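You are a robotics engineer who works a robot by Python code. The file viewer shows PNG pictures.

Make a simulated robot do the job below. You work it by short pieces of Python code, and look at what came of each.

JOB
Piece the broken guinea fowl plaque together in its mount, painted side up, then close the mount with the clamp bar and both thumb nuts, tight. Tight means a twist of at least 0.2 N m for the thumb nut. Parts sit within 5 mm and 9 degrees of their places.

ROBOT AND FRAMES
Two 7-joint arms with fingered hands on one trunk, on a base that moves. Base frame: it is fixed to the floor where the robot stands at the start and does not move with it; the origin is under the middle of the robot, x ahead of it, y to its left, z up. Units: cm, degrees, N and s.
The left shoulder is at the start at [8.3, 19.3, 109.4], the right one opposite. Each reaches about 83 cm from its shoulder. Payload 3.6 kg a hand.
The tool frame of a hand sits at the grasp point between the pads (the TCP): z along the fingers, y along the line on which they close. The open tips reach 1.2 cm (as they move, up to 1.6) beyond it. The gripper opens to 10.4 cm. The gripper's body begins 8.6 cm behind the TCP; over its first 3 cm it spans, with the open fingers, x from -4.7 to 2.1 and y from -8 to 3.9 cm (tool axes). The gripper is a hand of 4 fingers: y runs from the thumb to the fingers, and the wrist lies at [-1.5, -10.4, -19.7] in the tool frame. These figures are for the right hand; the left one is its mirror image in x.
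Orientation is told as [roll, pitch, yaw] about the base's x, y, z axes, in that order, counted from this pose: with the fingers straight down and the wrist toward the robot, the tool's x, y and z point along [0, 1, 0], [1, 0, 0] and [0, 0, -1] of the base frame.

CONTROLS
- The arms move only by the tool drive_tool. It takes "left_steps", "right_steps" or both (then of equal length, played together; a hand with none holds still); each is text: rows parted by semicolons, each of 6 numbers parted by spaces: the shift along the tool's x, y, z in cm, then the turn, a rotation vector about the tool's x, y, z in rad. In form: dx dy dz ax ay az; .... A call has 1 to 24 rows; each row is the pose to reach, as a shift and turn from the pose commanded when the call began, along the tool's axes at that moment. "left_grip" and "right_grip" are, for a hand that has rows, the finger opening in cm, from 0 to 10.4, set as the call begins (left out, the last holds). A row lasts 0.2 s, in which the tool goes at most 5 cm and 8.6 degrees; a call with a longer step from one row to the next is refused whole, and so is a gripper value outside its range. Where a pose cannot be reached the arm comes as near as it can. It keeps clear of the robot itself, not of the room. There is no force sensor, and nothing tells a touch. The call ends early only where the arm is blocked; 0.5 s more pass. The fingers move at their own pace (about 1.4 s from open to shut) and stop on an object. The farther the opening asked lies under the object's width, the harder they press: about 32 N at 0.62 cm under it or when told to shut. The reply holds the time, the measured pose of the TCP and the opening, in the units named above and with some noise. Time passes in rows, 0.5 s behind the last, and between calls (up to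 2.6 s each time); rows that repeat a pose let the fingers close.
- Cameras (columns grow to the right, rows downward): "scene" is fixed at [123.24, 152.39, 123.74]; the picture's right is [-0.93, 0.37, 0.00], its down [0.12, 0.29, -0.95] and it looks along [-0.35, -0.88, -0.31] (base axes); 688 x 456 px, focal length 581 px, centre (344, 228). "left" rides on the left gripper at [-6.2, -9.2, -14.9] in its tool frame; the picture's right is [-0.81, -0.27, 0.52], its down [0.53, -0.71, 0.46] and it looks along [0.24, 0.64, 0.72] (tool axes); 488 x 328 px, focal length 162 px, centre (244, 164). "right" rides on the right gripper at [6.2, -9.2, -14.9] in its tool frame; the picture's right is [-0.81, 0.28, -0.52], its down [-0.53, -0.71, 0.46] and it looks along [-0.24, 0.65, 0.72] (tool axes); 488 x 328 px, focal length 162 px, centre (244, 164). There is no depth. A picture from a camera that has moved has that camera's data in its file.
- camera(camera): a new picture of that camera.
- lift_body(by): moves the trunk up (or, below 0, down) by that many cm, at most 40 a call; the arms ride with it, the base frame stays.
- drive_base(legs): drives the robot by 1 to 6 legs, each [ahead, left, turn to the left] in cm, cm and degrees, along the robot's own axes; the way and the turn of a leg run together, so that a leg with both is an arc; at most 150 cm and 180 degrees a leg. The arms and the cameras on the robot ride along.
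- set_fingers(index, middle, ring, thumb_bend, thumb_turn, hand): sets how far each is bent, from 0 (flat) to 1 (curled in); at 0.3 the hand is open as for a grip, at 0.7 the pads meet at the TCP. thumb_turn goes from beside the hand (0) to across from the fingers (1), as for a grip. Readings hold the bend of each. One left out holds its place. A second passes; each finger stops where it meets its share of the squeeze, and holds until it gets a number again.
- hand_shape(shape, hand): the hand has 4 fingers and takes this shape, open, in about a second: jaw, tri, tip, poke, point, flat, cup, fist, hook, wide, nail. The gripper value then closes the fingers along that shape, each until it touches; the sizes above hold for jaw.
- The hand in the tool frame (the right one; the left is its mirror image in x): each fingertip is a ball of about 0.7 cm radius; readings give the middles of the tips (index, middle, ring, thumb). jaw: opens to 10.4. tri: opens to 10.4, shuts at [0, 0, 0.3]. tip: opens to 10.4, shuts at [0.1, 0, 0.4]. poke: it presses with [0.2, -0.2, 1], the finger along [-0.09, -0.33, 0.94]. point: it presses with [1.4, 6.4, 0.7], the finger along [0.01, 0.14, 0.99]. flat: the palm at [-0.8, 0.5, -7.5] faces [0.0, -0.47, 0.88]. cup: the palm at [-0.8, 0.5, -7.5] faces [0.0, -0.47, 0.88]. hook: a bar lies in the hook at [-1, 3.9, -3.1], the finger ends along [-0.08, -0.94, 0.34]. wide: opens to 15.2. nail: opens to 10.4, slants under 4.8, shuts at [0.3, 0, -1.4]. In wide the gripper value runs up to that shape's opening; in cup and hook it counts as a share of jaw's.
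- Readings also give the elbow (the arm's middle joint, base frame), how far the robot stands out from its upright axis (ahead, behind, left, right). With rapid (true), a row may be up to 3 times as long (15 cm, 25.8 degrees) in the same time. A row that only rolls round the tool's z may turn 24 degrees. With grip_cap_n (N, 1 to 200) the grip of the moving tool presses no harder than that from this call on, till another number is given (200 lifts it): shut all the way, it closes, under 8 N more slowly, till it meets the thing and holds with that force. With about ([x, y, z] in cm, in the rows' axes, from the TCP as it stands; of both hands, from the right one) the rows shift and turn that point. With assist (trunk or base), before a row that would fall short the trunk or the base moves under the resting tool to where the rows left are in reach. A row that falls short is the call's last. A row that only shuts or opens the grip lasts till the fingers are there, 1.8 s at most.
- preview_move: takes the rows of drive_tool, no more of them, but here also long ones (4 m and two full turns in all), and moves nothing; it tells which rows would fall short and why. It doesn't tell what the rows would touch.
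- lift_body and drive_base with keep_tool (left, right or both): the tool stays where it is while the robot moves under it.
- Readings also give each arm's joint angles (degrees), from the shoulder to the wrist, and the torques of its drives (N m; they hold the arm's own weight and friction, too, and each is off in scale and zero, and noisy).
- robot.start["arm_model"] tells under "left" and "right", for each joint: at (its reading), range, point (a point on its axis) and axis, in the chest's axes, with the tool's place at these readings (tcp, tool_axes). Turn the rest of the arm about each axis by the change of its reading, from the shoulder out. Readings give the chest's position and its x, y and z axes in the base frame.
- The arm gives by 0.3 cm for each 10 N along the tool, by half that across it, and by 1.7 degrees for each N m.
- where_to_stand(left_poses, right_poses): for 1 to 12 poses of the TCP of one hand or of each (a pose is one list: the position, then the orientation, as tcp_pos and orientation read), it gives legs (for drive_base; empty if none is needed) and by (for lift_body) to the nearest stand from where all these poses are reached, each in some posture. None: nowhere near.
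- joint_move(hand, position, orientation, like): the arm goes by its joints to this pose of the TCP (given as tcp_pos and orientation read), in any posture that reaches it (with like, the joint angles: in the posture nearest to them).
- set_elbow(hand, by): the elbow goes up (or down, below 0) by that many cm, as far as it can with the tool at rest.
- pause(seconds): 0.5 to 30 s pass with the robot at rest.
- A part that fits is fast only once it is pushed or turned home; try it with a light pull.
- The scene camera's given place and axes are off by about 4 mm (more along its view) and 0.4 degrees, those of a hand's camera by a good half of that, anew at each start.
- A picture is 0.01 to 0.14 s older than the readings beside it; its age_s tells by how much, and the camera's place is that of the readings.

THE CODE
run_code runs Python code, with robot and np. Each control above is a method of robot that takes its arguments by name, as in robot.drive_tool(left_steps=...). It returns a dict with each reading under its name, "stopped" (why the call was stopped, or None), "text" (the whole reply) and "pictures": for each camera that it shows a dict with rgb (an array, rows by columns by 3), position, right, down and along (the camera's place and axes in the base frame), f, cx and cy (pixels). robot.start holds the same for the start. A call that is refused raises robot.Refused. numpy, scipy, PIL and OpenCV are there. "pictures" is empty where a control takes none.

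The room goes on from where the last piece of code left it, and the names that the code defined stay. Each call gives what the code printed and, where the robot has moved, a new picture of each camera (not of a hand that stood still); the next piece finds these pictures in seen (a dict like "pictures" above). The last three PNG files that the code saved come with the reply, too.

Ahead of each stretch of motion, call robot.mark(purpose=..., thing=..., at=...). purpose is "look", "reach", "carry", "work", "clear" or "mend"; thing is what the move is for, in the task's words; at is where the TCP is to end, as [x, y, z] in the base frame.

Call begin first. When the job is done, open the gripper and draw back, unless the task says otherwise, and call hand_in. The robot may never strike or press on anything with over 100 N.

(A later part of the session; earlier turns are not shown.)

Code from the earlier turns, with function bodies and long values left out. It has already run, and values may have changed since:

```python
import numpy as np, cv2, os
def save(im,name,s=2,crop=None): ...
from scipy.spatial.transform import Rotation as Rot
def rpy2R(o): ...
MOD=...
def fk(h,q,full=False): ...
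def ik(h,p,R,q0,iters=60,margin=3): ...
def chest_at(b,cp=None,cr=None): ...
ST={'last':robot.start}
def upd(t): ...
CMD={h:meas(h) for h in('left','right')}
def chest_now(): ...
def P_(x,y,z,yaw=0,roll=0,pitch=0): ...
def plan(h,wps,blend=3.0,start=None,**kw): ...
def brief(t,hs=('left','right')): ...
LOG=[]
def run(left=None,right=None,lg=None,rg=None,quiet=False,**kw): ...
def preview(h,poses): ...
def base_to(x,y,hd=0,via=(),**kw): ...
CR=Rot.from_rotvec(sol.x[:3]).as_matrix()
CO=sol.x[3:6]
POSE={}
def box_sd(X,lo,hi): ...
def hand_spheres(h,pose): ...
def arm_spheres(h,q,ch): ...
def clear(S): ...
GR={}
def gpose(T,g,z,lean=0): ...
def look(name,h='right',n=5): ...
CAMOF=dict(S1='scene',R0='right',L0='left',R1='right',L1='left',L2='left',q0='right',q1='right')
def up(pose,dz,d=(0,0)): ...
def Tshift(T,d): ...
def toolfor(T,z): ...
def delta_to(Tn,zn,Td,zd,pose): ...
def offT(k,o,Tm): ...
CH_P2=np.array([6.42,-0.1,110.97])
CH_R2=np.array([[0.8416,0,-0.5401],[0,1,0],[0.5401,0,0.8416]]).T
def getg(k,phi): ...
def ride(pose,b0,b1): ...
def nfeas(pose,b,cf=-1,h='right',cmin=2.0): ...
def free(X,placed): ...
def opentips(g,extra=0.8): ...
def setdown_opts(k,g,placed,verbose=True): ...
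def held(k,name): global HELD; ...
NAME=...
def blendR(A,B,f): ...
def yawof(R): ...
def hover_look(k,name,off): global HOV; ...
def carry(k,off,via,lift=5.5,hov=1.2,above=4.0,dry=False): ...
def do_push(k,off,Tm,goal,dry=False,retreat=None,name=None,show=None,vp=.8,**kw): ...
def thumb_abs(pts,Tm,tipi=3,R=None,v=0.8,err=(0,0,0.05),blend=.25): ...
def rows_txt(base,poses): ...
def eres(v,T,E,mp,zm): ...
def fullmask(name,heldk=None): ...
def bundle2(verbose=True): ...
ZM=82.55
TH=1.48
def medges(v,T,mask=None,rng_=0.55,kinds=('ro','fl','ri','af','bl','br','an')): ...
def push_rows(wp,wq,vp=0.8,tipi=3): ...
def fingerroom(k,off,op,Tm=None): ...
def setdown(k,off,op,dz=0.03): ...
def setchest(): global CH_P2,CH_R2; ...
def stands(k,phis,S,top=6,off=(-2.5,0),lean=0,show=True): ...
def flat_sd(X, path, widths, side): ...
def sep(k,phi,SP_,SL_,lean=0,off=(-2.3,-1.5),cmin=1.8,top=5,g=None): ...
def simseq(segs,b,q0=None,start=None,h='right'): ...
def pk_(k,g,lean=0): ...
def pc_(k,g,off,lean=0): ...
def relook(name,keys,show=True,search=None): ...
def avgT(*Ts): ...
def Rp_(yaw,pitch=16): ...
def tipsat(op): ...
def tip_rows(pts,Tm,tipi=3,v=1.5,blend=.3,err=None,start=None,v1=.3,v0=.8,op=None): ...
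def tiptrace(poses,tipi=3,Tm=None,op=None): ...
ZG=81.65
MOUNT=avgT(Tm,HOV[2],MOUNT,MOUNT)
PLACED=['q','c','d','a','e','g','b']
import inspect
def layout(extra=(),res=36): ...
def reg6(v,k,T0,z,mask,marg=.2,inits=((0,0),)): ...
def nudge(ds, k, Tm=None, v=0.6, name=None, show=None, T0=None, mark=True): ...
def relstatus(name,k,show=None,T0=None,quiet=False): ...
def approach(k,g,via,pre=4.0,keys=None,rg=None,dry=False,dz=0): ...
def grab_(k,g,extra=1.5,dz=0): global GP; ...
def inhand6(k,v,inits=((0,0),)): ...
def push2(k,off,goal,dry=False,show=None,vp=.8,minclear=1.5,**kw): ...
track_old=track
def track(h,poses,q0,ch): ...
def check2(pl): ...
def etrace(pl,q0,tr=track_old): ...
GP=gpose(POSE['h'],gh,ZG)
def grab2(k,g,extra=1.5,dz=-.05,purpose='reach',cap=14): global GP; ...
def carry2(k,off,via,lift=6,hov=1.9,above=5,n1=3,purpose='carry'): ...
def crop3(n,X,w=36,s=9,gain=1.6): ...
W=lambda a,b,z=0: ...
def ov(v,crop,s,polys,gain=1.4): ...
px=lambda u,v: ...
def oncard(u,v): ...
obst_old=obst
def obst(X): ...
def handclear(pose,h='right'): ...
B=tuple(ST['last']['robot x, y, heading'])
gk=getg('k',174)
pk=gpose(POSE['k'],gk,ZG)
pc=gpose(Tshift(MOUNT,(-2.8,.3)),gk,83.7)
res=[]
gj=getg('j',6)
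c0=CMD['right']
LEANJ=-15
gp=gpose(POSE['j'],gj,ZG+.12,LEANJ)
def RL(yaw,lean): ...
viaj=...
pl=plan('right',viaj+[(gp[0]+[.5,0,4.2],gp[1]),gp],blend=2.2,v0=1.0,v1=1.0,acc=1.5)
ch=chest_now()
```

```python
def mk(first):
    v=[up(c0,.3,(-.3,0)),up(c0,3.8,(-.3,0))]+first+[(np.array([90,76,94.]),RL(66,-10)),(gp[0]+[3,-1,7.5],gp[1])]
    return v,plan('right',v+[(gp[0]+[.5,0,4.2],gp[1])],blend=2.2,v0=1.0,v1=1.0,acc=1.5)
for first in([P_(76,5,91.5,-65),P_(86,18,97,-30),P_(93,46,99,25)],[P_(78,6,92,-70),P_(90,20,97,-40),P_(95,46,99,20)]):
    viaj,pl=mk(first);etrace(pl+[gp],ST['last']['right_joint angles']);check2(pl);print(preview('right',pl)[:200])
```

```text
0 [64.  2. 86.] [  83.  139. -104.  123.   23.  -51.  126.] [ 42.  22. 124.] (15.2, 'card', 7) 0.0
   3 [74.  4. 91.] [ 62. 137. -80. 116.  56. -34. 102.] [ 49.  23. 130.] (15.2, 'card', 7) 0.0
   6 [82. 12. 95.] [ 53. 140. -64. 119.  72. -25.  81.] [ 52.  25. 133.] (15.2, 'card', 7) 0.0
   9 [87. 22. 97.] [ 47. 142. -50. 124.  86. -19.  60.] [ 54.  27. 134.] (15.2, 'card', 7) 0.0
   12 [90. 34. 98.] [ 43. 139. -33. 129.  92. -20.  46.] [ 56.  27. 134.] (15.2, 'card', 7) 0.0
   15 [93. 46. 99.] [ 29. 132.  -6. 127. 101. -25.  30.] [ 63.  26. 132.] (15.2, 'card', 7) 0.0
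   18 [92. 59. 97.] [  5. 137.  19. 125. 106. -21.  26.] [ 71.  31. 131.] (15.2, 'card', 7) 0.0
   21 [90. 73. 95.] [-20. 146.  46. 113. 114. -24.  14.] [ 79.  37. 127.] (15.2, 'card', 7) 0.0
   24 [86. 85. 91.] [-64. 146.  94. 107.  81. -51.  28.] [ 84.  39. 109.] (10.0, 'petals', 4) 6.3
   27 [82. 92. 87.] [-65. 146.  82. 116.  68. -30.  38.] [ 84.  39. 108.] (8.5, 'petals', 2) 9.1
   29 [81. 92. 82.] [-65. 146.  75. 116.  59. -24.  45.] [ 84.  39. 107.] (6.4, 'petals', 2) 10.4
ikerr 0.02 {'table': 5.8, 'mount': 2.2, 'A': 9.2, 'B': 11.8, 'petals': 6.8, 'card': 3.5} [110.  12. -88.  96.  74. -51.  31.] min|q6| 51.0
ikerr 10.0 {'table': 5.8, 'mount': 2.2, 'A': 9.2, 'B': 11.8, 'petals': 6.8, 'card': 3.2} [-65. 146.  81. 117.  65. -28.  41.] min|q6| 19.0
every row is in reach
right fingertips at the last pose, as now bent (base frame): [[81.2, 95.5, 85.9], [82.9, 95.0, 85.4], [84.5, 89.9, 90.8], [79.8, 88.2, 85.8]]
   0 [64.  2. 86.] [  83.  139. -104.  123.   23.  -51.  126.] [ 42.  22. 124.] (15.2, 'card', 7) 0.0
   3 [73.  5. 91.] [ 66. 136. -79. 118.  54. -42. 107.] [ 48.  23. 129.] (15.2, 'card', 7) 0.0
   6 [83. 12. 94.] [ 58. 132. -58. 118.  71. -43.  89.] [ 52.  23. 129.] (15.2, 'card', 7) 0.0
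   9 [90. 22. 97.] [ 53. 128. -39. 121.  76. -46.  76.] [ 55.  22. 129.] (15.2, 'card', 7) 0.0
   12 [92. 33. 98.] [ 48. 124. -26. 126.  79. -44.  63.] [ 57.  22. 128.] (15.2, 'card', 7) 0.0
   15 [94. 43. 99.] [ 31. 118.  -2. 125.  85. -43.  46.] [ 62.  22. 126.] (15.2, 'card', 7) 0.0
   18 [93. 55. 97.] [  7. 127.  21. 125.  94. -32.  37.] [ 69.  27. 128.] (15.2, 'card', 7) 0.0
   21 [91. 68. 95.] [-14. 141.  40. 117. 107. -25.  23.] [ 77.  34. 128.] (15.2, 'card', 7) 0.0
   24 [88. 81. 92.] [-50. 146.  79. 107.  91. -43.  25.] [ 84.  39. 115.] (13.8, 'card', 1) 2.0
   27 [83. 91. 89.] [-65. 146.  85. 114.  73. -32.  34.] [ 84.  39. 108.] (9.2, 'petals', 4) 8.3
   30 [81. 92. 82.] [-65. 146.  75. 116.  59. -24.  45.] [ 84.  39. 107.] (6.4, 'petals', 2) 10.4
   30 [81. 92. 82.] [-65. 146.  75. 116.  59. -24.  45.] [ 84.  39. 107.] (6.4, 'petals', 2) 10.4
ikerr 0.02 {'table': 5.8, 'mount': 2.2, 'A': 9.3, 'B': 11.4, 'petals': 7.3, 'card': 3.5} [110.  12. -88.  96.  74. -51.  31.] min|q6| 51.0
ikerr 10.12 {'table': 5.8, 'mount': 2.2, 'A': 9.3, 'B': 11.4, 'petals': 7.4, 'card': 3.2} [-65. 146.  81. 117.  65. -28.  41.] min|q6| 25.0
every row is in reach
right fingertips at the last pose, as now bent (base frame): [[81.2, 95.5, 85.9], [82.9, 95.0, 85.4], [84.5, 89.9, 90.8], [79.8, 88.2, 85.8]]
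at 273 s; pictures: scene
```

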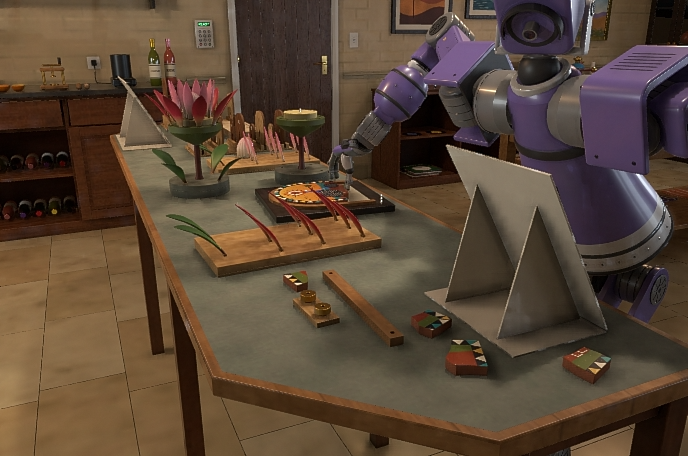

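```python
def with_elbow(q,z,ch):
    q=np.array(q,float);p,R=fk('right',q)
    for it in range(80):
        el=arm_spheres('right',q,ch)[1]
        if abs(el[2]-z)<.3: break
        pp,RR,pts,axs=fk('right',q,True);J=np.r_[np.cross(axs,pp-pts).T,20*axs.T];n=np.linalg.svd(J)[2][-1]
        s=np.sign((arm_spheres('right',q+n*.5,ch)[1][2]-el[2])*(z-el[2]));q,e=ik('right',p,R,q+s*n*2,iters=20,margin=1)
    return q
viaj,pl=mk([P_(77,5,91.5,-65),P_(88,19,97,-30),P_(93,46,99,25)])
for z in(116,112):
    q=with_elbow(ST['last']['right_joint angles'],z,ch);print(z,q.round());etrace(pl+[gp],q)
```

```text
116 [ 108.  142. -110.  122.   24.  -59.  106.]
   0 [64.  2. 86.] [ 106.  144. -107.  123.   27.  -59.  104.] [ 36.  23. 117.] (15.2, 'card', 7) 0.0
   3 [74.  4. 91.] [ 95. 134. -87. 116.  55. -55.  84.] [ 42.  21. 121.] (15.2, 'card', 7) 0.0
   6 [83. 12. 94.] [ 92. 126. -72. 118.  68. -57.  67.] [ 46.  19. 120.] (15.2, 'card', 7) 0.0
   9 [89. 22. 97.] [ 91. 117. -60. 122.  74. -59.  52.] [ 50.  18. 119.] (15.2, 'card', 7) 0.0
   12 [91. 34. 98.] [ 91. 106. -51. 128.  78. -63.  42.] [ 56.  17. 116.] (15.2, 'card', 7) 0.0
   15 [93. 46. 99.] [ 92.  85. -43. 127.  79. -73.  31.] [ 65.  19. 111.] (15.2, 'card', 7) 0.0
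   18 [92. 59. 97.] [ 95.  61. -47. 125.  77. -78.  28.] [ 75.  26. 106.] (9.3, 'petals', 4) 0.0
   21 [90. 72. 95.] [ 97.  39. -55. 113.  76. -77.  20.] [ 81.  36. 102.] (3.7, 'petals', 4) 0.0
   24 [86. 85. 91.] [ 97.  19. -62. 102.  71. -73.  20.] [ 83.  46. 100.] (1.4, 'petals', 4) 0.0
   27 [82. 92. 87.] [ 94.   9. -68.  96.  64. -69.  22.] [82. 52. 98.] (1.6, 'petals', 4) 0.0
   29 [81. 92. 82.] [ 89.   9. -71.  95.  59. -64.  22.] [80. 52. 95.] (-0.1, 'petals', 4) 0.0
112 [ 117.  145. -111.  122.   24.  -63.   97.]
   0 [64.  2. 86.] [ 115.  146. -108.  123.   27.  -63.   96.] [ 34.  24. 114.] (15.2, 'card', 7) 0.0
   3 [74.  4. 91.] [106. 133. -89. 116.  54. -62.  79.] [ 41.  20. 117.] (15.2, 'card', 7) 0.0
   6 [83. 12. 94.] [104. 124. -77. 118.  65. -64.  63.] [ 46.  18. 117.] (15.2, 'card', 7) 0.0
   9 [89. 22. 97.] [104. 114. -68. 122.  72. -66.  50.] [ 51.  17. 116.] (15.2, 'card', 7) 0.0
   12 [91. 34. 98.] [105. 104. -63. 128.  77. -67.  41.] [ 56.  17. 114.] (15.2, 'card', 7) 0.0
   15 [93. 46. 99.] [106.  86. -59. 127.  80. -71.  31.] [ 65.  19. 112.] (15.2, 'card', 7) 0.0
   18 [92. 59. 97.] [106.  65. -61. 125.  79. -72.  30.] [ 74.  25. 109.] (12.3, 'petals', 4) 0.0
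   21 [90. 72. 95.] [106.  43. -66. 113.  80. -70.  22.] [ 81.  34. 106.] (7.2, 'petals', 4) 0.0
   24 [86. 85. 91.] [105.  22. -71. 102.  76. -66.  22.] [ 84.  45. 104.] (4.9, 'petals', 4) 0.0
   27 [82. 92. 87.] [101.  11. -76.  96.  69. -62.  26.] [ 83.  51. 101.] (3.7, 'petals', 4) 0.0
   29 [81. 92. 82.] [ 96.  11. -80.  95.  64. -57.  26.] [82. 51. 98.] (1.4, 'petals', 4) 0.0
at 273 s; pictures: none, as the robot has not moved
```

```python
c0=CMD['right']
pl=plan('right',[up(c0,.3,(-.3,0)),up(c0,3.8,(-.3,0)),P_(77,5,91.5,-65),P_(88,19,97,-30),P_(93,48,99,28)],blend=2.2,v0=1.0,v1=2.5,acc=1.5)
assert 'every row' in preview('right',pl) and check2(pl)>3
robot.mark(purpose='reach',thing=NAME['j'],at=gp[0].round(1).tolist());run(right=pl)
rest=[(np.array([90,76,94.]),RL(66,-10)),(gp[0]+[3,-1,7.5],gp[1]),(gp[0]+[.5,0,4.2],gp[1])]
pl2=plan('right',rest,blend=2.2,v0=2,v1=1.0,acc=1.5);ch=chest_now();etrace(pl2+[gp],ST['last']['right_joint angles'])
for z in(113,115,117): q=with_elbow(ST['last']['right_joint angles'],z,ch);print(z,q.round());etrace(pl2+[gp],q)
```

```text
ikerr 0.02 {'table': 5.8, 'mount': 2.2, 'A': 9.2, 'B': 11.0, 'petals': 6.8, 'card': 15.2} [122.  82. -75. 127.  81. -70.  31.] min|q6| 52.0
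ikerr 0.02 {'table': 5.8, 'mount': 2.2, 'A': 9.2, 'B': 11.1, 'petals': 6.8, 'card': 15.2} [ 26. 129.   0. 127.  99. -29.  31.] min|q6| 25.0
right [92.83, 48.04, 99.15] [0.0, 0.1, 28.0] open 5.82 elbow [63.73, 23.6, 128.43] q [25.9, 123.6, 3.1, 127.2, 95.6, -33.9, 32.2] err [-0.17  0.04  0.15]
t 276.9 base [41.66, 65.26, 11.9] chest [48.06, 66.66, 112.59] stopped None
   0 [93. 51. 99.] [ 19. 125.   9. 127.  97. -32.  32.] [ 66.  25. 129.] (15.2, 'card', 7) 0.0
   3 [91. 64. 96.] [ -4. 137.  31. 122. 105. -24.  25.] [ 74.  32. 129.] (15.2, 'card', 7) 0.0
   6 [90. 77. 94.] [-35. 146.  63. 108. 105. -34.  16.] [ 82.  39. 121.] (15.2, 'card', 7) 0.0
   9 [85. 88. 90.] [-53. 146.  78. 107.  83. -37.  34.] [ 84.  39. 113.] (13.2, 'card', 0) 9.6
   12 [81. 92. 86.] [-65. 146.  81. 117.  65. -28.  40.] [ 83.  39. 108.] (8.1, 'petals', 2) 9.5
   13 [81. 92. 82.] [-65. 146.  75. 116.  59. -24.  45.] [ 83.  39. 108.] (6.5, 'petals', 2) 10.4
113 [-43.  97.  89. 127.  82. -68.  31.]
   0 [93. 51. 99.] [-44. 101.  89. 127.  82. -66.  31.] [ 68.  20. 114.] (15.2, 'card', 7) 0.0
   3 [91. 64. 96.] [-49. 120.  87. 122.  85. -58.  30.] [ 76.  27. 114.] (15.2, 'card', 7) 0.0
   6 [90. 77. 94.] [-55. 142.  88. 108.  91. -51.  20.] [ 83.  37. 113.] (14.4, 'petals', 4) 0.0
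   9 [85. 88. 90.] [-53. 146.  77. 108.  83. -35.  33.] [ 84.  39. 113.] (12.8, 'card', 0) 8.9
   12 [81. 92. 86.] [-65. 146.  81. 117.  65. -28.  40.] [ 83.  39. 108.] (8.1, 'petals', 2) 9.5
   13 [81. 92. 82.] [-65. 146.  75. 116.  59. -24.  45.] [ 83.  39. 108.] (6.5, 'petals', 2) 10.4
115 [-13.  98.  57. 127.  83. -64.  32.]
   0 [93. 51. 99.] [-15. 103.  57. 127.  84. -60.  32.] [ 68.  21. 117.] (15.2, 'card', 7) 0.0
   3 [91. 64. 96.] [-25. 124.  59. 122.  91. -44.  31.] [ 75.  28. 121.] (15.2, 'card', 7) 0.0
   6 [90. 77. 94.] [-37. 145.  66. 108. 103. -36.  17.] [ 82.  38. 120.] (15.2, 'card', 7) 0.0
   9 [85. 88. 90.] [-65. 146.  89. 113.  77. -37.  30.] [ 84.  39. 108.] (9.5, 'petals', 4) 6.4
   12 [81. 92. 86.] [-65. 146.  81. 117.  65. -28.  40.] [ 83.  39. 108.] (8.1, 'petals', 2) 9.5
   13 [81. 92. 82.] [-65. 146.  75. 116.  59. -24.  45.] [ 83.  39. 108.] (6.5, 'petals', 2) 10.4
117 [  4. 101.  38. 127.  85. -59.  32.]
   0 [93. 51. 99.] [  0. 106.  38. 127.  87. -54.  33.] [ 67.  21. 119.] (15.2, 'card', 7) 0.0
   3 [91. 64. 96.] [-15. 128.  46. 122.  96. -36.  30.] [ 75.  29. 124.] (15.2, 'card', 7) 0.0
   6 [90. 77. 94.] [-35. 146.  63. 108. 105. -34.  16.] [ 82.  39. 121.] (15.2, 'card', 7) 0.0
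   9 [85. 88. 90.] [-53. 146.  78. 107.  83. -37.  34.] [ 84.  39. 113.] (13.2, 'card', 0) 9.6
   12 [81. 92. 86.] [-65. 146.  81. 117.  65. -28.  40.] [ 83.  39. 108.] (8.1, 'petals', 2) 9.5
   13 [81. 92. 82.] [-65. 146.  75. 116.  59. -24.  45.] [ 83.  39. 108.] (6.5, 'petals', 2) 10.4
at 277 s; pictures: scene, right
```

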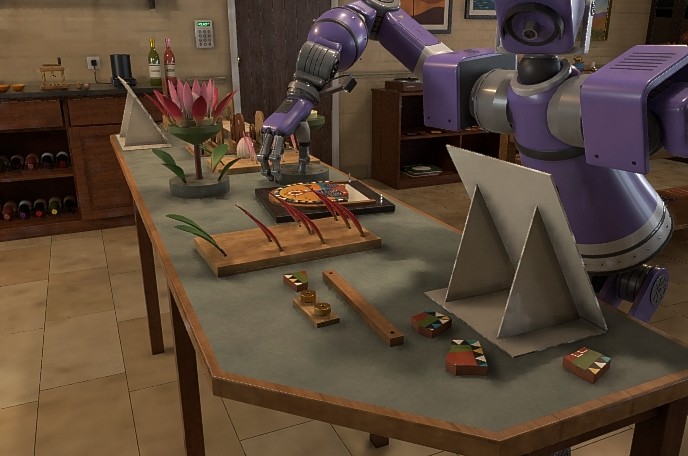

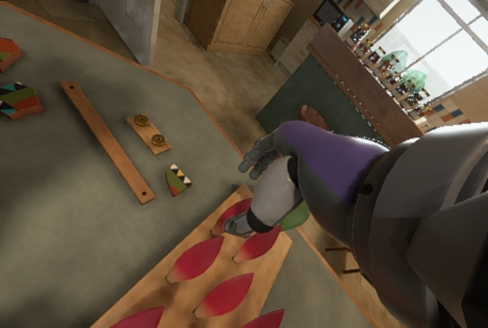

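```python
print(preview('right',pl2)[:400])
q0=np.array(ST['last']['right_joint angles'],float)
def fkw(q):
    p,R=fk('right',q);return ch[1]@p+ch[0],ch[1]@R
def ikw(pose,q):
    return ik('right',ch[1].T@(pose[0]-ch[0]),ch[1].T@pose[1],q,margin=3)
for tg in(P_(92,58,100,40),P_(91,68,99,52),P_(91,74,98,60)):
    q1,e=ikw(tg,[120,55,-80,118,85,-62,25]);print(q1.round(),e)
    for f in np.linspace(0,1,7):
        q=q0+(q1-q0)*f;S,el=arm_spheres('right',q,ch);p,R=fkw(q);print('   ',p.round(1),round(np.degrees(np.arccos(-R[2,2]))),el.round(),clear(S))
    etrace(plan('right',rest[(1 if tg[0][1]>70 else 0):]+[gp],start=tg,blend=2.2),q1)
```

```text
right hand would fall short: row 8, 9, 10, 11, 12, 13 (row 8: joint 2 at its end (1 is at the shoulder); short by 1.0 cm and 1.0 degrees; another posture of the arm reaches the last pose; with assist the robot looks for a place from which the rows are in reach)
right fingertips at the last pose, as now bent (base frame): [[81.2, 95.5, 85.9], [82.9, 95.0, 85.4], [84.5, 89.9, 90.8], [79.8, 88.2, 85.
[127.  67. -78. 126.  81. -70.  34.] 9.339546602314973e-05
code173:10: RuntimeWarning: invalid value encountered in arccos
  q=q0+(q1-q0)*f;S,el=arm_spheres('right',q,ch);p,R=fkw(q);print('   ',p.round(1),round(np.degrees(np.arccos(-R[2,2]))),el.round(),clear(S))
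Traceback (most recent call last):
  File "code173", line 10, in <module>
    q=q0+(q1-q0)*f;S,el=arm_spheres('right',q,ch);p,R=fkw(q);print('   ',p.round(1),round(np.degrees(np.arccos(-R[2,2]))),el.round(),clear(S))
                                                                                    ~~~~~^^^^^^^^^^^^^^^^^^^^^^^^^^^^^^^^
ValueError: cannot convert float NaN to integer
at 277 s; pictures: scene
```

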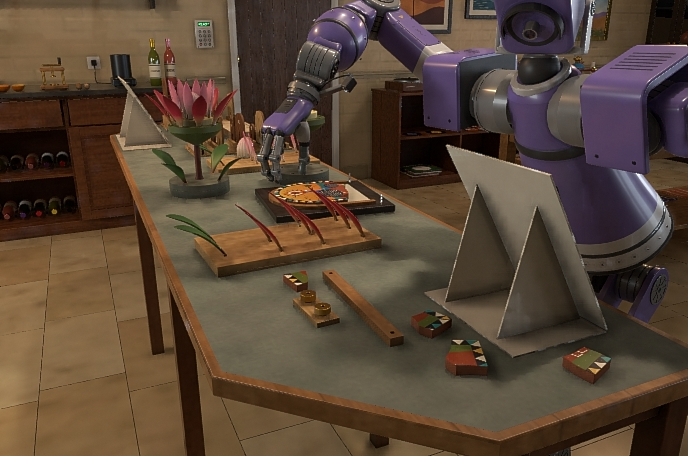

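```python
for tg in(P_(92,58,101,40),P_(92,68,100,52)):
    q1,e=ikw(tg,[120,55,-80,118,85,-62,25]);print(q1.round(),e)
    for f in np.linspace(0,1,7):
        q=q0+(q1-q0)*f;S,el=arm_spheres('right',q,ch);p,R=fkw(q);print('   ',p.round(1),np.degrees(np.arccos(np.clip(-R[2,2],-1,1))).round(),el.round(),clear(S))
    etrace(plan('right',rest+[gp],start=tg,blend=2.2),q1)
```

```text
[128.  67. -78. 126.  82. -72.  34.] 0.00011200655931522284
    [92.7 48.  99.1] 0.0 [ 64.  24. 129.] (8.7, 'petals', 14)
    [92.6 43.8 99.7] 5.0 [ 60.  20. 124.] (9.2, 'petals', 14)
    [92.2 43.1 99. ] 10.0 [ 59.  18. 119.] (8.6, 'petals', 14)
    [92.2 45.7 98.1] 14.0 [ 61.  18. 114.] (7.7, 'petals', 14)
    [92.3 50.  98.2] 14.0 [ 65.  19. 111.] (7.7, 'petals', 14)
    [92.2 54.6 99.2] 10.0 [ 70.  21. 111.] (9.9, 'petals', 14)
    [ 92.  58. 101.] 0.0 [ 74.  24. 114.] (13.2, 'petals', 14)
   0 [ 92.  60. 100.] [127.  64. -78. 125.  83. -70.  33.] [ 75.  25. 113.] (15.2, 'card', 7) 0.0
   3 [90. 72. 96.] [120.  46. -81. 114.  85. -61.  24.] [ 81.  33. 111.] (12.5, 'petals', 4) 0.0
   6 [87. 84. 92.] [115.  26. -84. 103.  83. -56.  24.] [ 85.  43. 109.] (10.0, 'petals', 4) 0.0
   9 [81. 92. 86.] [110.  12. -89.  96.  74. -50.  30.] [ 84.  51. 105.] (5.0, 'card', 1) 0.0
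   11 [81. 92. 82.] [106.  12. -92.  95.  70. -47.  31.] [ 84.  51. 103.] (5.3, 'card', 1) 0.0
[126.  50. -79. 119.  81. -69.  32.] 0.0066853015279463735
    [92.7 48.  99.1] 0.0 [ 64.  24. 129.] (8.7, 'petals', 14)
    [93.2 44.1 99.2] 7.0 [ 61.  20. 123.] (8.5, 'petals', 14)
    [93.4 44.8 97.7] 15.0 [ 61.  18. 116.] (6.9, 'petals', 14)
    [93.9 49.5 96.7] 20.0 [ 64.  19. 111.] (5.6, 'petals', 14)
    [93.9 56.3 96.9] 20.0 [ 70.  22. 108.] (8.3, 'petals', 14)
    [93.  63.1 98.3] 13.0 [ 76.  26. 109.] (12.0, 'petals', 19)
    [ 92.  68. 100.] 0.0 [ 80.  31. 114.] (10.9, 'card', 7)
   0 [92. 70. 99.] [124.  48. -80. 117.  82. -66.  30.] [ 81.  32. 113.] (14.4, 'petals', 4) 0.0
   3 [88. 80. 93.] [116.  32. -82. 106.  84. -57.  22.] [ 84.  40. 109.] (10.4, 'petals', 4) 0.0
   6 [83. 91. 88.] [112.  14. -86.  95.  79. -53.  27.] [ 85.  50. 106.] (6.0, 'card', 1) 0.0
   9 [81. 92. 82.] [106.  12. -91.  95.  70. -47.  31.] [ 84.  51. 103.] (5.3, 'card', 1) 0.0
   9 [81. 92. 82.] [106.  12. -91.  95.  70. -47.  31.] [ 84.  51. 103.] (5.3, 'card', 1) 0.0
at 277 s; pictures: none, as the robot has not moved
```

```python
tg=P_(92,58,101,40);q1,e=ikw(tg,[120,55,-80,118,85,-62,25])
robot.mark(purpose='reach',thing=NAME['j'],at=gp[0].round(1).tolist())
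t=upd(robot.joint_move(hand='right',position=[92,58,101],orientation=[0,0,40],like=[round(float(x),1) for x in q1]));LOG.append(t);CMD['right']=tg;brief(t,['right'])
pl2=plan('right',rest,blend=2.2,v0=2,v1=1.0,acc=1.5);ch=chest_now();etrace(pl2+[gp],ST['last']['right_joint angles']);print(preview('right',pl2+[gp])[:100])
```

```text
right [92.04, 58.06, 100.95] [0.1, 0.1, 39.8] open 5.82 elbow [74.26, 24.62, 112.87] q [121.6, 66.3, -71.6, 126.0, 81.0, -73.6, 33.6] err [ 0.04  0.06 -0.05]
t 280.5 base [41.67, 65.26, 11.9] chest [48.07, 66.76, 112.96] stopped None
   0 [ 92.  60. 100.] [120.  63. -72. 125.  81. -72.  33.] [ 76.  26. 112.] (15.1, 'card', 7) 0.0
   3 [90. 73. 95.] [114.  44. -76. 113.  83. -63.  23.] [ 82.  34. 110.] (10.8, 'petals', 4) 0.0
   6 [86. 85. 91.] [111.  24. -80. 102.  80. -59.  24.] [ 84.  44. 107.] (8.2, 'petals', 4) 0.0
   9 [82. 92. 87.] [107.  13. -84.  96.  74. -55.  28.] [ 84.  51. 104.] (5.2, 'card', 1) 0.0
   11 [81. 92. 82.] [102.  12. -88.  95.  67. -50.  29.] [ 83.  51. 102.] (4.0, 'petals', 4) 0.0
every row is in reach
right fingertips at the last pose, as now bent (base frame): [[80.8, 95.6, 81.
at 280 s; pictures: scene, right
```

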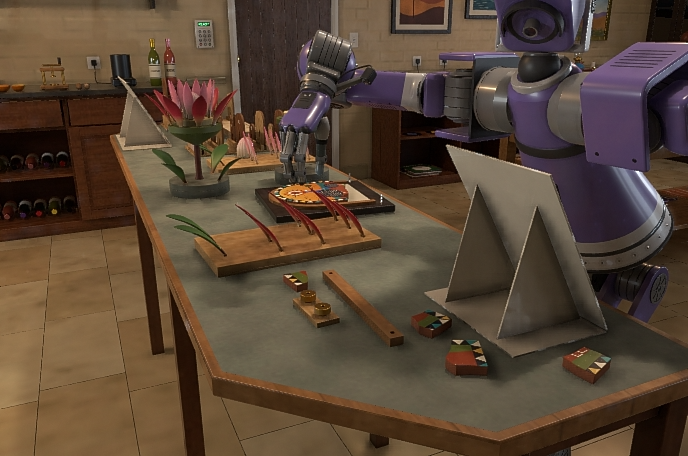

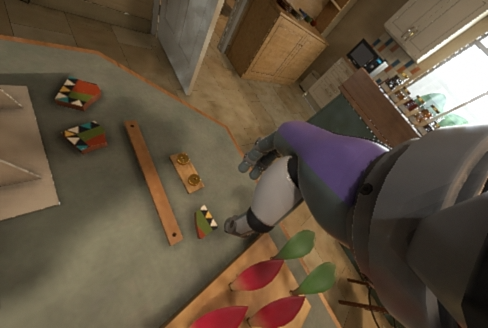

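```python
look('mid2');CAMOF['mid2']='right'
assert check2(pl2)>2.5
run(right=pl2,rg=8.5);relook('j0',['j','k'])
r=robot.camera(camera='scene');save(r['pictures']['scene']['rgb'],'s.png',4,(300,120,560,400))
```

```text
ikerr 0.0 {'table': 6.7, 'mount': 21.9, 'A': 33.0, 'B': 30.7, 'petals': 7.6, 'card': 3.5} [109.  12. -89.  96.  74. -51.  31.] min|q6| 51.0
ikerr 0.0 {'table': 6.7, 'mount': 21.1, 'A': 32.9, 'B': 30.7, 'petals': 6.1, 'card': 3.5} [106.  12. -85.  96.  72. -54.  29.] min|q6| 54.0
right [80.92, 91.9, 85.98] [14.9, 0.0, 71.8] open 8.57 elbow [83.72, 50.99, 103.39] q [105.0, 11.6, -84.1, 96.1, 70.7, -54.7, 29.4] err [-0.2   0.07  0.01]
t 283.2 base [41.67, 65.26, 11.9] chest [48.05, 66.76, 112.98] stopped None
j [80.83 92.02 65.94 81.92] 0.02 change [0.14 0.   0.08]
k [ 80.3   81.24 -65.15  81.92] 0.031 change [ 0.12 -0.02  0.42]
at 283 s; pictures: scene, right, o1.png, s.png
```

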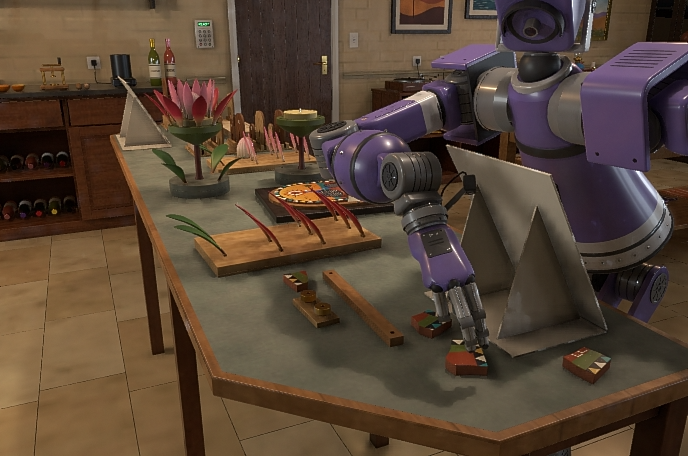

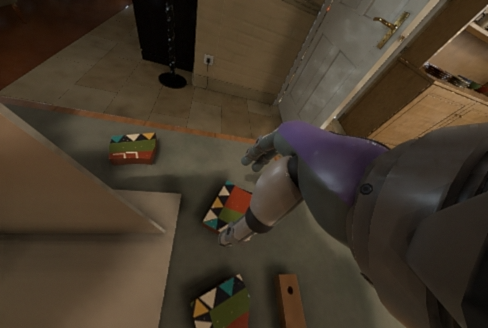

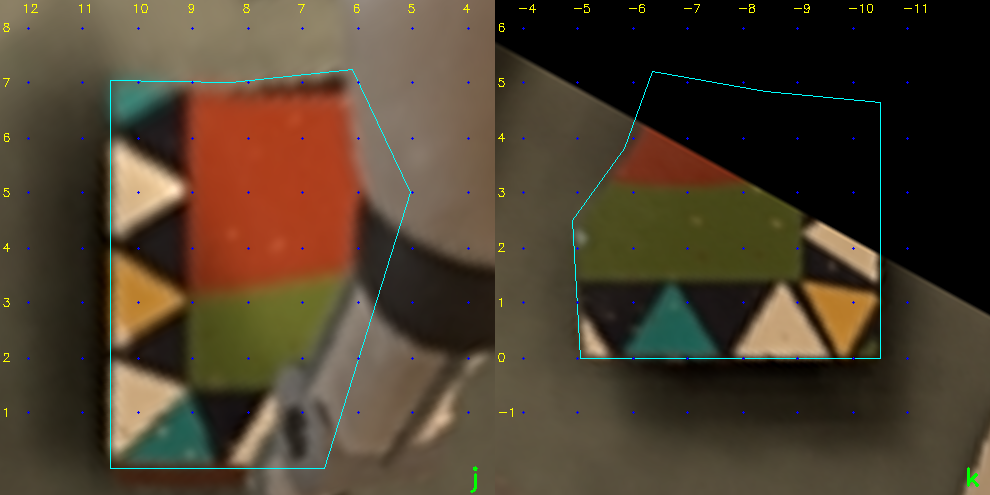

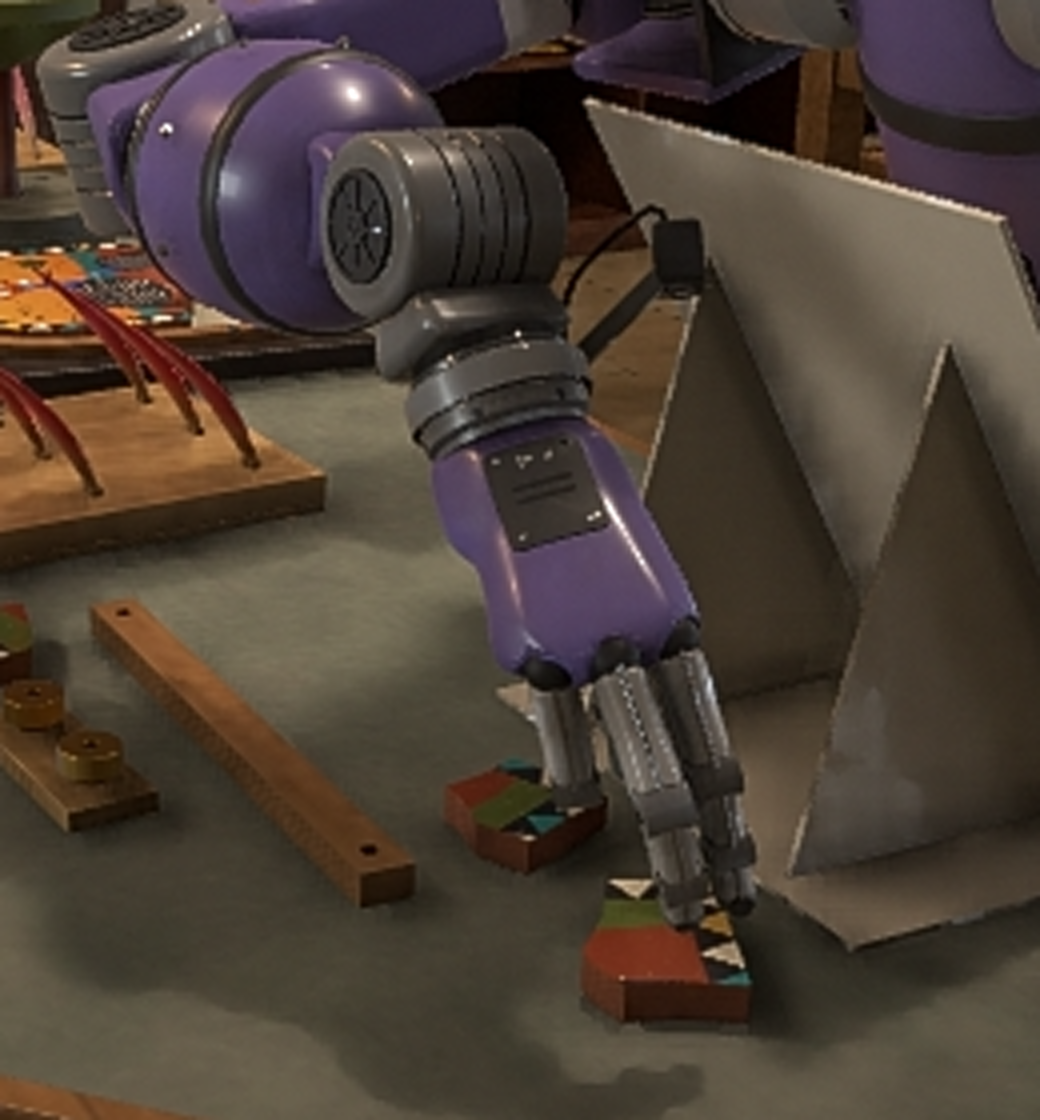

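```python
def grab3(k,g,lean=0,dz=-.05,purpose='reach',cap=14,rg=None,nrow=8):
    global GP
    GP=gpose(POSE[k],g,ZG+dz,lean)
    pl=plan('right',[up(GP,1.8),GP],blend=.8,v=2.0,v0=.8,v1=.5,acc=1.0);assert 'every row' in preview('right',pl)
    robot.mark(purpose=purpose,thing=NAME[k],at=GP[0].round(1).tolist())
    run(right=pl,rg=rg,quiet=True)
    run(right=[GP]*nrow,rg=0,grip_cap_n=cap,quiet=True);print('opening',ST['last']['right_opening'],'width',round(g['w'],2),ST['last']['right_fingertips'],ST['last']['right_bend'])
    return held(k,k+'g')
T=grab3('j',gj,LEANJ,dz=.08)
offj=(-2.6,-.5,0);fingerroom('j',offj,7.5)
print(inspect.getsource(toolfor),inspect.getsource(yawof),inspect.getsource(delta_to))
```

```text
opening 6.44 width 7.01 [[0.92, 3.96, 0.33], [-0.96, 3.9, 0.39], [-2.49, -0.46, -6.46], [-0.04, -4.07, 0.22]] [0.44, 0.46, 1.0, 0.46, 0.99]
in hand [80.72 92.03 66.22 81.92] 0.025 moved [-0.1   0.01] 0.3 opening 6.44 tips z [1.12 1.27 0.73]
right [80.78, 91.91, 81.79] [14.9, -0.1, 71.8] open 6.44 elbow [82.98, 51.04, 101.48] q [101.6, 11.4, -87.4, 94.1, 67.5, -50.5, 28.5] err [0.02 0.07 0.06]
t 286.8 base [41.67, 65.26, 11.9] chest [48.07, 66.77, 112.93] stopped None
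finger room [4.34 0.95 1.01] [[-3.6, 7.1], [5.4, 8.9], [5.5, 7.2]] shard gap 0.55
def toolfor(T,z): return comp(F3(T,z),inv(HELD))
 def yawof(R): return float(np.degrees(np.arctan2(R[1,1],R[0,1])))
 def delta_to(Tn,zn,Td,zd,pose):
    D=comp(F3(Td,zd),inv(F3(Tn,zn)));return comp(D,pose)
at 287 s; pictures: scene, right, t.png
```

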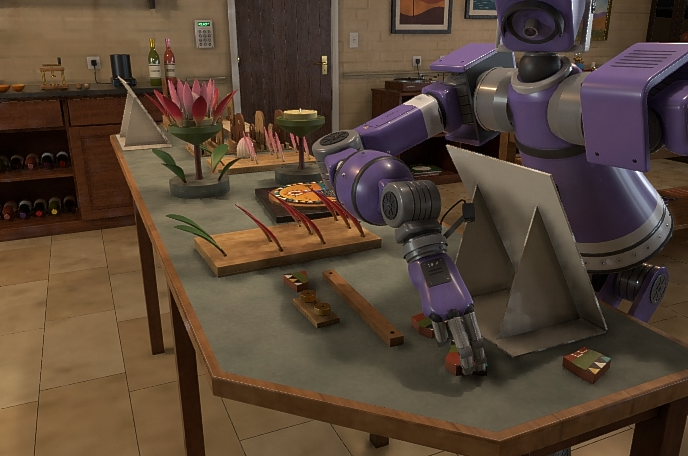

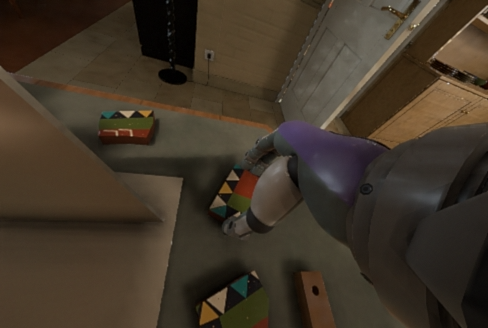

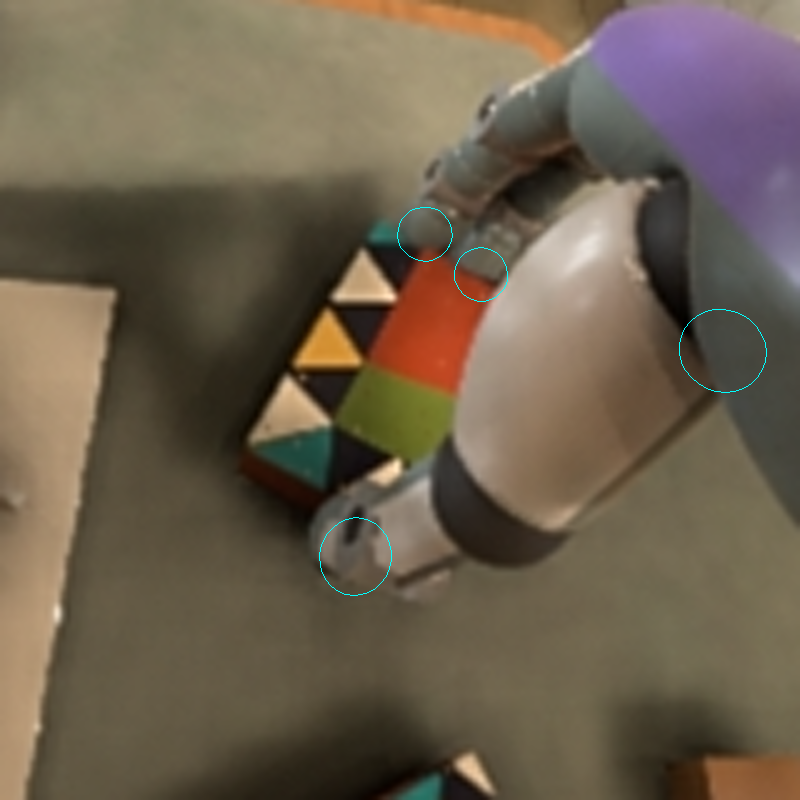

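```python
c0=CMD['right'];x0,y0_,z0=c0[0];yy=yawof(c0[1])
via=[(x0+.5,y0_,z0+4,yy,15,0),(x0+3.5,y0_-1,z0+7.5,yy,15,0),(90,76,95,64,15,0),(91,50,99,40,15,0),(74,24,97.5,15,15,0)]
offj=(-2.4,-.45,0)
pl=carry('j',offj,via,lift=0,hov=1.9,above=6,dry=True);check2(pl);ch=chest_now();etrace(pl,ST['last']['right_joint angles'])
```

```text
check right rows 25 ikerr 1.53 minclear (2.9, 'mount', 14) row 24 end (2.9, 'mount', 14) q [  92.  146. -111.  107.  163.  -41.  -77.] elbow [ 37.  24. 123.]
every row is in reach set-down [62.25 15.83 83.9 ] 72 -> 2
ikerr 1.53 {'table': 4.4, 'mount': 2.9, 'A': 19.2, 'B': 26.0, 'petals': 5.5, 'card': 4.1} [  92.  146. -111.  107.  163.  -41.  -77.] min|q6| 41.0
ikerr 1.53 {'table': 4.4, 'mount': 2.9, 'A': 19.2, 'B': 26.0, 'petals': 4.9, 'card': 4.1} [  92.  146. -111.  107.  163.  -41.  -77.] min|q6| 41.0
   0 [81. 92. 84.] [104.  12. -86.  95.  70. -52.  29.] [ 83.  51. 102.] (4.9, 'petals', 4) 0.0
   3 [86. 85. 91.] [110.  23. -79. 100.  82. -58.  23.] [ 84.  45. 107.] (8.0, 'petals', 4) 0.0
   6 [90. 73. 95.] [112.  44. -74. 110.  90. -62.  20.] [ 81.  34. 109.] (10.0, 'petals', 4) 0.0
   9 [91. 60. 98.] [111.  69. -69. 120.  96. -62.  18.] [ 73.  24. 110.] (14.3, 'petals', 2) 0.0
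   12 [89. 47. 99.] [109.  93. -67. 123. 106. -60.   9.] [ 61.  18. 113.] (15.1, 'card', 7) 0.0
   15 [81. 35. 98.] [111. 121. -74. 127. 118. -57.  -7.] [ 47.  18. 115.] (15.1, 'card', 7) 0.0
   18 [74. 24. 97.] [116. 140. -82. 119. 124. -64. -24.] [ 37.  22. 114.] (15.1, 'card', 7) 0.0
   21 [64. 17. 91.] [  86.  146. -101.  108.  163.  -47.  -70.] [ 38.  25. 125.] (15.1, 'card', 7) 1.5
   24 [62. 16. 86.] [  92.  146. -111.  107.  163.  -41.  -77.] [ 37.  24. 123.] (15.1, 'card', 7) 0.2
   24 [62. 16. 86.] [  92.  146. -111.  107.  163.  -41.  -77.] [ 37.  24. 123.] (15.1, 'card', 7) 0.2
at 287 s; pictures: scene
```

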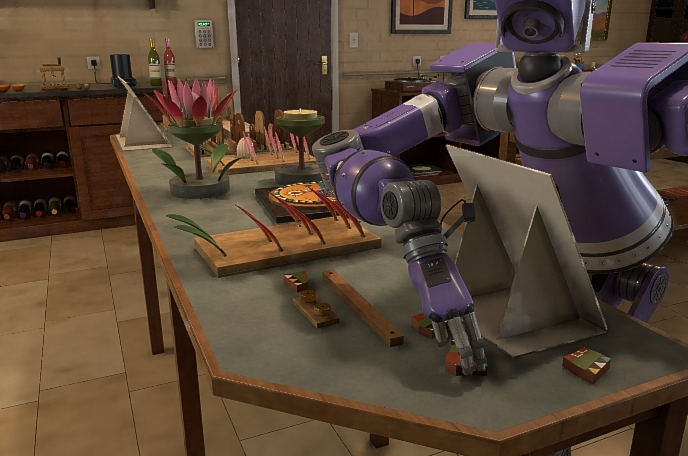

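```python
setchest();b0=np.array(ST['last']['robot x, y, heading'],float)
for g in GR['f']:
    if g['cost']<18: print('f',g['phi'],round(g['cost']),round(g['w'],2),g['ang'],round(g['t'],2),'pick',int((POSE['f'][2]+g['phi']+180)%360-180),(free(opentips(g,.7)[0],PLACED+['j'])-.7).round(2))
gf=getg('f',-96)
M_=(np.array([90,47,99.]),rpy2R([15,0,38]))
plA=plan('right',[P_(*v) for v in via[:3]]+[M_],blend=2.5,v0=1.2,v1=2);Q,E=track_old('right',plA,ST['last']['right_joint angles'],ch);qM=Q[-1];print(qM.round())
sdj=toolfor(offT('j',offj,MOUNT),ZM+TH);gpf=gpose(POSE['f'],gf,ZG);sdf=pc_('f',gf,(-.8,0))
def sim2(segs,b,q0,start):
    ch_=chest_at(b,CH_P2,CH_R2);q=np.array(q0,float);cur=start;m=MOD['right']['rng']
    for nm,wps in segs:
        pl_=plan('right',wps,start=cur,blend=2.5);Q,E=track_old('right',pl_,q,ch_);q=Q[-1];cur=pl_[-1];oc={};ez=[]
        for x in Q:
            S,el=arm_spheres('right',x,ch_);ez.append(el[2])
            for n_,d in obst(S[:,:3]).items():
                if n_ not in('table','mount'): oc[n_]=min(oc.get(n_,99),round(float((d-S[:,3]).min()),1))
        k_=min(oc,key=oc.get);print('  %-7s'%nm,'rows',len(pl_),'err',round(E.max(),1),k_,oc[k_],'q',q.round(),'marg',np.minimum(Q-m[:,0],m[:,1]-Q).min(0).round(),'|q6|',np.abs(Q[:,5]).min().round(),'elz',round(ez[-1]))
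    return q,cur
for Bn in[(41,64,-8),(35,60,0),(33,58,5),(36,62,-5),(30,56,5)]:
    print(Bn);M1=ride(M_,b0,Bn);print(M1[0].round())
    sim2([('place',[P_(74,22,97,10,15,0),up(sdj,6),sdj]),('push',[(sdj[0]+[0,0,1.2],Rp_(3,12)),(sdj[0]+[2.6,.4,1.2],Rp_(3,12))]),('reachf',[P_(66,17,96,5),P_(88,42,98,60),up(gpf,12),gpf]),('carryf',[up(gpf,14),P_(90,40,98,10),P_(78,18,97,-65),sdf[0],sdf[1]])],Bn,qM,M1)
```

```text
[  6.57   0.16 112.93] 31.567318775707506
f -96 14 5.38 [-2.  9.  9.] 0.0 pick 92 [1.55 0.6  1.73]
f -90 14 5.44 [-8.  3.  3.] -0.3 pick 98 [2.23 0.37 1.62]
f 84 14 5.37 [ 9. -2. -2.] 0.0 pick -87 [0.97 2.45 0.65]
f 90 13 5.37 [ 3. -8. -8.] 0.0 pick -81 [0.76 2.83 1.04]
[110.  90. -67. 120. 106. -62.   8.]
(41, 64, -8)
[80. 30. 99.]
  place   rows 9 err 0.0 petals 8.7 q [ 112.  125. -105.  116.  121.  -41.  -36.] marg [ 58.  19.  42.  23.  42.  55. 136.] |q6| 41.0 elz 114
  push    rows 5 err 0.0 petals 11.3 q [ 111.  130. -107.  128.  108.  -20.  -35.] marg [ 55.  13.  39.  16.  44.  77. 131.] |q6| 20.0 elz 114
  reachf  rows 18 err 0.0 petals 1.5 q [ 95.  21. -65.  75.  92. -75. -57.] marg [ 64.  17.  49.  13.  54.  31. 115.] |q6| 24.0 elz 99
  carryf  rows 31 err 0.0 petals 3.1 q [ 86. 110. -82. 126.  49. -79. 122.] marg [63. 34. 65. 12. 66. 11. 50.] |q6| 75.0 elz 117
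(35, 60, 0)
[79. 32. 99.]
  place   rows 9 err 0.0 petals 8.5 q [ 112.  129. -106.  121.  114.  -35.  -24.] marg [ 58.  16.  41.  19.  48.  55. 148.] |q6| 35.0 elz 114
  push    rows 5 err 0.0 petals 11.3 q [ 107.  132. -107.  133.   80.  -14.   -2.] marg [ 58.  11.  39.  11.  53.  83. 148.] |q6| 13.0 elz 116
  reachf  rows 18 err 0.0 petals 2.2 q [ 98.  20. -64.  61.  94. -74. -61.] marg [ 62.  15.  48.   9.  64.  32. 111.] |q6| 20.0 elz 101
  carryf  rows 31 err 0.0 petals 3.8 q [ 90. 111. -85. 128.  51. -85. 128.] marg [60. 34. 62. 12. 67.  8. 44.] |q6| 73.0 elz 117
(33, 58, 5)
[79. 34. 99.]
  place   rows 10 err 0.0 petals 8.3 q [ 114.  134. -107.  124.  110.  -35.  -20.] marg [ 56.  11.  40.  17.  51.  55. 152.] |q6| 35.0 elz 114
  push    rows 5 err 0.0 petals 11.3 q [ 115.  138. -111.  135.   72.  -20.    3.] marg [ 55.   7.  36.   9.  58.  84. 153.] |q6| 16.0 elz 113
  reachf  rows 18 err 0.0 petals 2.6 q [ 99.  23. -65.  58.  96. -72. -62.] marg [ 59.  10.  45.   7.  65.  34. 110.] |q6| 25.0 elz 102
  carryf  rows 31 err 0.0 petals 4.2 q [ 95. 114. -90. 130.  51. -87. 130.] marg [59. 31. 57. 11. 65.  7. 42.] |q6| 71.0 elz 116
(36, 62, -5)
[77. 30. 99.]
  place   rows 9 err 0.0 petals 8.9 q [ 109.  122. -103.  118.  117.  -35.  -27.] marg [ 61.  23.  44.  23.  46.  55. 145.] |q6| 35.0 elz 114
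  push    rows 5 err 0.0 petals 11.3 q [  98.  124. -100.  129.   88.  -10.   -8.] marg [ 61.  18.  42.  14.  49.  83. 145.] |q6| 10.0 elz 117
  reachf  rows 18 err 0.0 petals 2.2 q [ 98.  15. -63.  58.  93. -76. -64.] marg [ 62.  21.  54.  12.  62.  31. 108.] |q6| 18.0 elz 101
  carryf  rows 31 err 0.0 petals 3.8 q [ 86. 106. -79. 125.  51. -85. 125.] marg [60. 39. 68. 15. 67.  8. 47.] |q6| 74.0 elz 116
(30, 56, 5)
[76. 32. 99.]
  place   rows 9 err 0.0 petals 8.8 q [ 109.  127. -104.  126.  104.  -29.   -9.] marg [ 61.  16.  43.  16.  56.  55. 160.] |q6| 29.0 elz 115
  push    rows 5 err 0.0 petals 11.3 q [ 118.  132. -112.  136.   57.  -24.   22.] marg [ 52.  13.  35.   7.  65.  90. 150.] |q6| 17.0 elz 112
  reachf  rows 18 err 0.0 petals 2.7 q [104.  13. -66.  40.  98. -74. -70.] marg [ 57.  17.  45.   6.  64.  34. 102.] |q6| 28.0 elz 103
  carryf  rows 31 err 0.0 petals 4.7 q [ 98. 107. -90. 128.  53. -92. 132.] marg [55. 37. 57. 13. 64.  4. 40.] |q6| 69.0 elz 115
at 287 s; pictures: none, as the robot has not moved
```

```python
Bn=(37,62,-3);M1=ride(M_,b0,Bn);print(M1[0].round(1))
sim2([('place',[P_(73,21,96.5,10,15,0),up(sdj,6),sdj]),('push',[(sdj[0]+[0,1,1.2],Rp_(18,12)),(sdj[0]+[2.6,1.4,1.2],Rp_(18,12))])],Bn,qM,M1)
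print([clear(hand_spheres('right',ride(M_,b0,b0+(np.array(Bn)-b0)*f))) for f in(0,.25,.5,.75,1)])
assert check2(plA)>3 and 'every row' in preview('right',plA)
robot.mark(purpose='carry',thing=NAME['j'],at=sdj[0].round(1).tolist())
run(right=plA);print(ST['last']['right_opening'])
if ST['last']['right_opening']>6.1:
    base_to(*Bn);setchest()
    pl=carry('j',offj,[(73,21,96.5,10,15,0)],lift=0,hov=1.9,above=6,dry=True);check2(pl)
```

```text
[79.  31.9 99. ]
  place   rows 9 err 0.0 petals 8.4 q [ 112.  127. -105.  119.  118.  -38.  -30.] marg [ 58.  18.  42.  22.  45.  55. 142.] |q6| 38.0 elz 114
  push    rows 6 err 0.0 petals 10.0 q [ 122.  131. -110.  124.  115.  -33.  -50.] marg [ 48.  13.  37.  20.  47.  78. 120.] |q6| 33.0 elz 111
[(9.2, 'petals', 14), (8.2, 'petals', 14), (8.3, 'petals', 14), (9.3, 'petals', 14), (8.9, 'petals', 11)]
ikerr 0.01 {'table': 4.3, 'mount': 20.9, 'A': 25.9, 'B': 30.2, 'petals': 5.5, 'card': 4.1} [120.  90. -77. 120. 106. -62.   8.] min|q6| 51.0
ikerr 0.0 {'table': 4.3, 'mount': 19.1, 'A': 25.9, 'B': 30.1, 'petals': 4.8, 'card': 4.1} [110.  90. -67. 120. 106. -62.   8.] min|q6| 52.0
right [89.59, 47.01, 99.02] [14.7, 0.0, 38.0] open 6.41 elbow [62.56, 18.01, 112.9] q [105.2, 90.4, -62.8, 121.1, 105.5, -61.0, 8.5] err [-0.41  0.01  0.02]
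t 290.1 base [41.67, 65.26, 11.9] chest [47.99, 66.7, 113.1] stopped None
6.41
left [73.29, 102.92, 122.15] [0.2, -0.3, -2.4] open 10.35 elbow [49.89, 111.96, 116.9] q [10.4, 94.2, 82.9, 103.9, 98.2, -113.2, 19.8] err [0. 0. 0.]
right [78.83, 32.21, 98.92] [14.7, 0.0, 23.0] open 6.41 elbow [45.2, 11.32, 112.62] q [105.2, 90.3, -62.8, 121.0, 105.4, -61.1, 8.6] err [0. 0. 0.]
t 291.7 base [37.03, 62.16, -3.1] chest [43.42, 61.74, 113.15] stopped None
[  6.4   -0.07 113.15] 31.406066283904806
check right rows 10 ikerr 0.01 minclear (2.9, 'mount', 14) row 9 end (2.9, 'mount', 14) q [105. 127. -99. 120. 122. -36. -31.] elbow [ 27.  17. 116.]
every row is in reach set-down [62.25 15.83 83.9 ] 23 -> 2
ikerr 0.01 {'table': 6.5, 'mount': 2.9, 'A': 20.4, 'B': 25.7, 'petals': 8.4, 'card': 21.0} [105. 127. -99. 120. 122. -36. -31.] min|q6| 36.0
ikerr 0.0 {'table': 6.5, 'mount': 2.9, 'A': 20.4, 'B': 25.7, 'petals': 8.4, 'card': 21.0} [ 108.  128. -100.  120.  120.  -38.  -30.] min|q6| 38.0
at 292 s; pictures: scene, right, left
```

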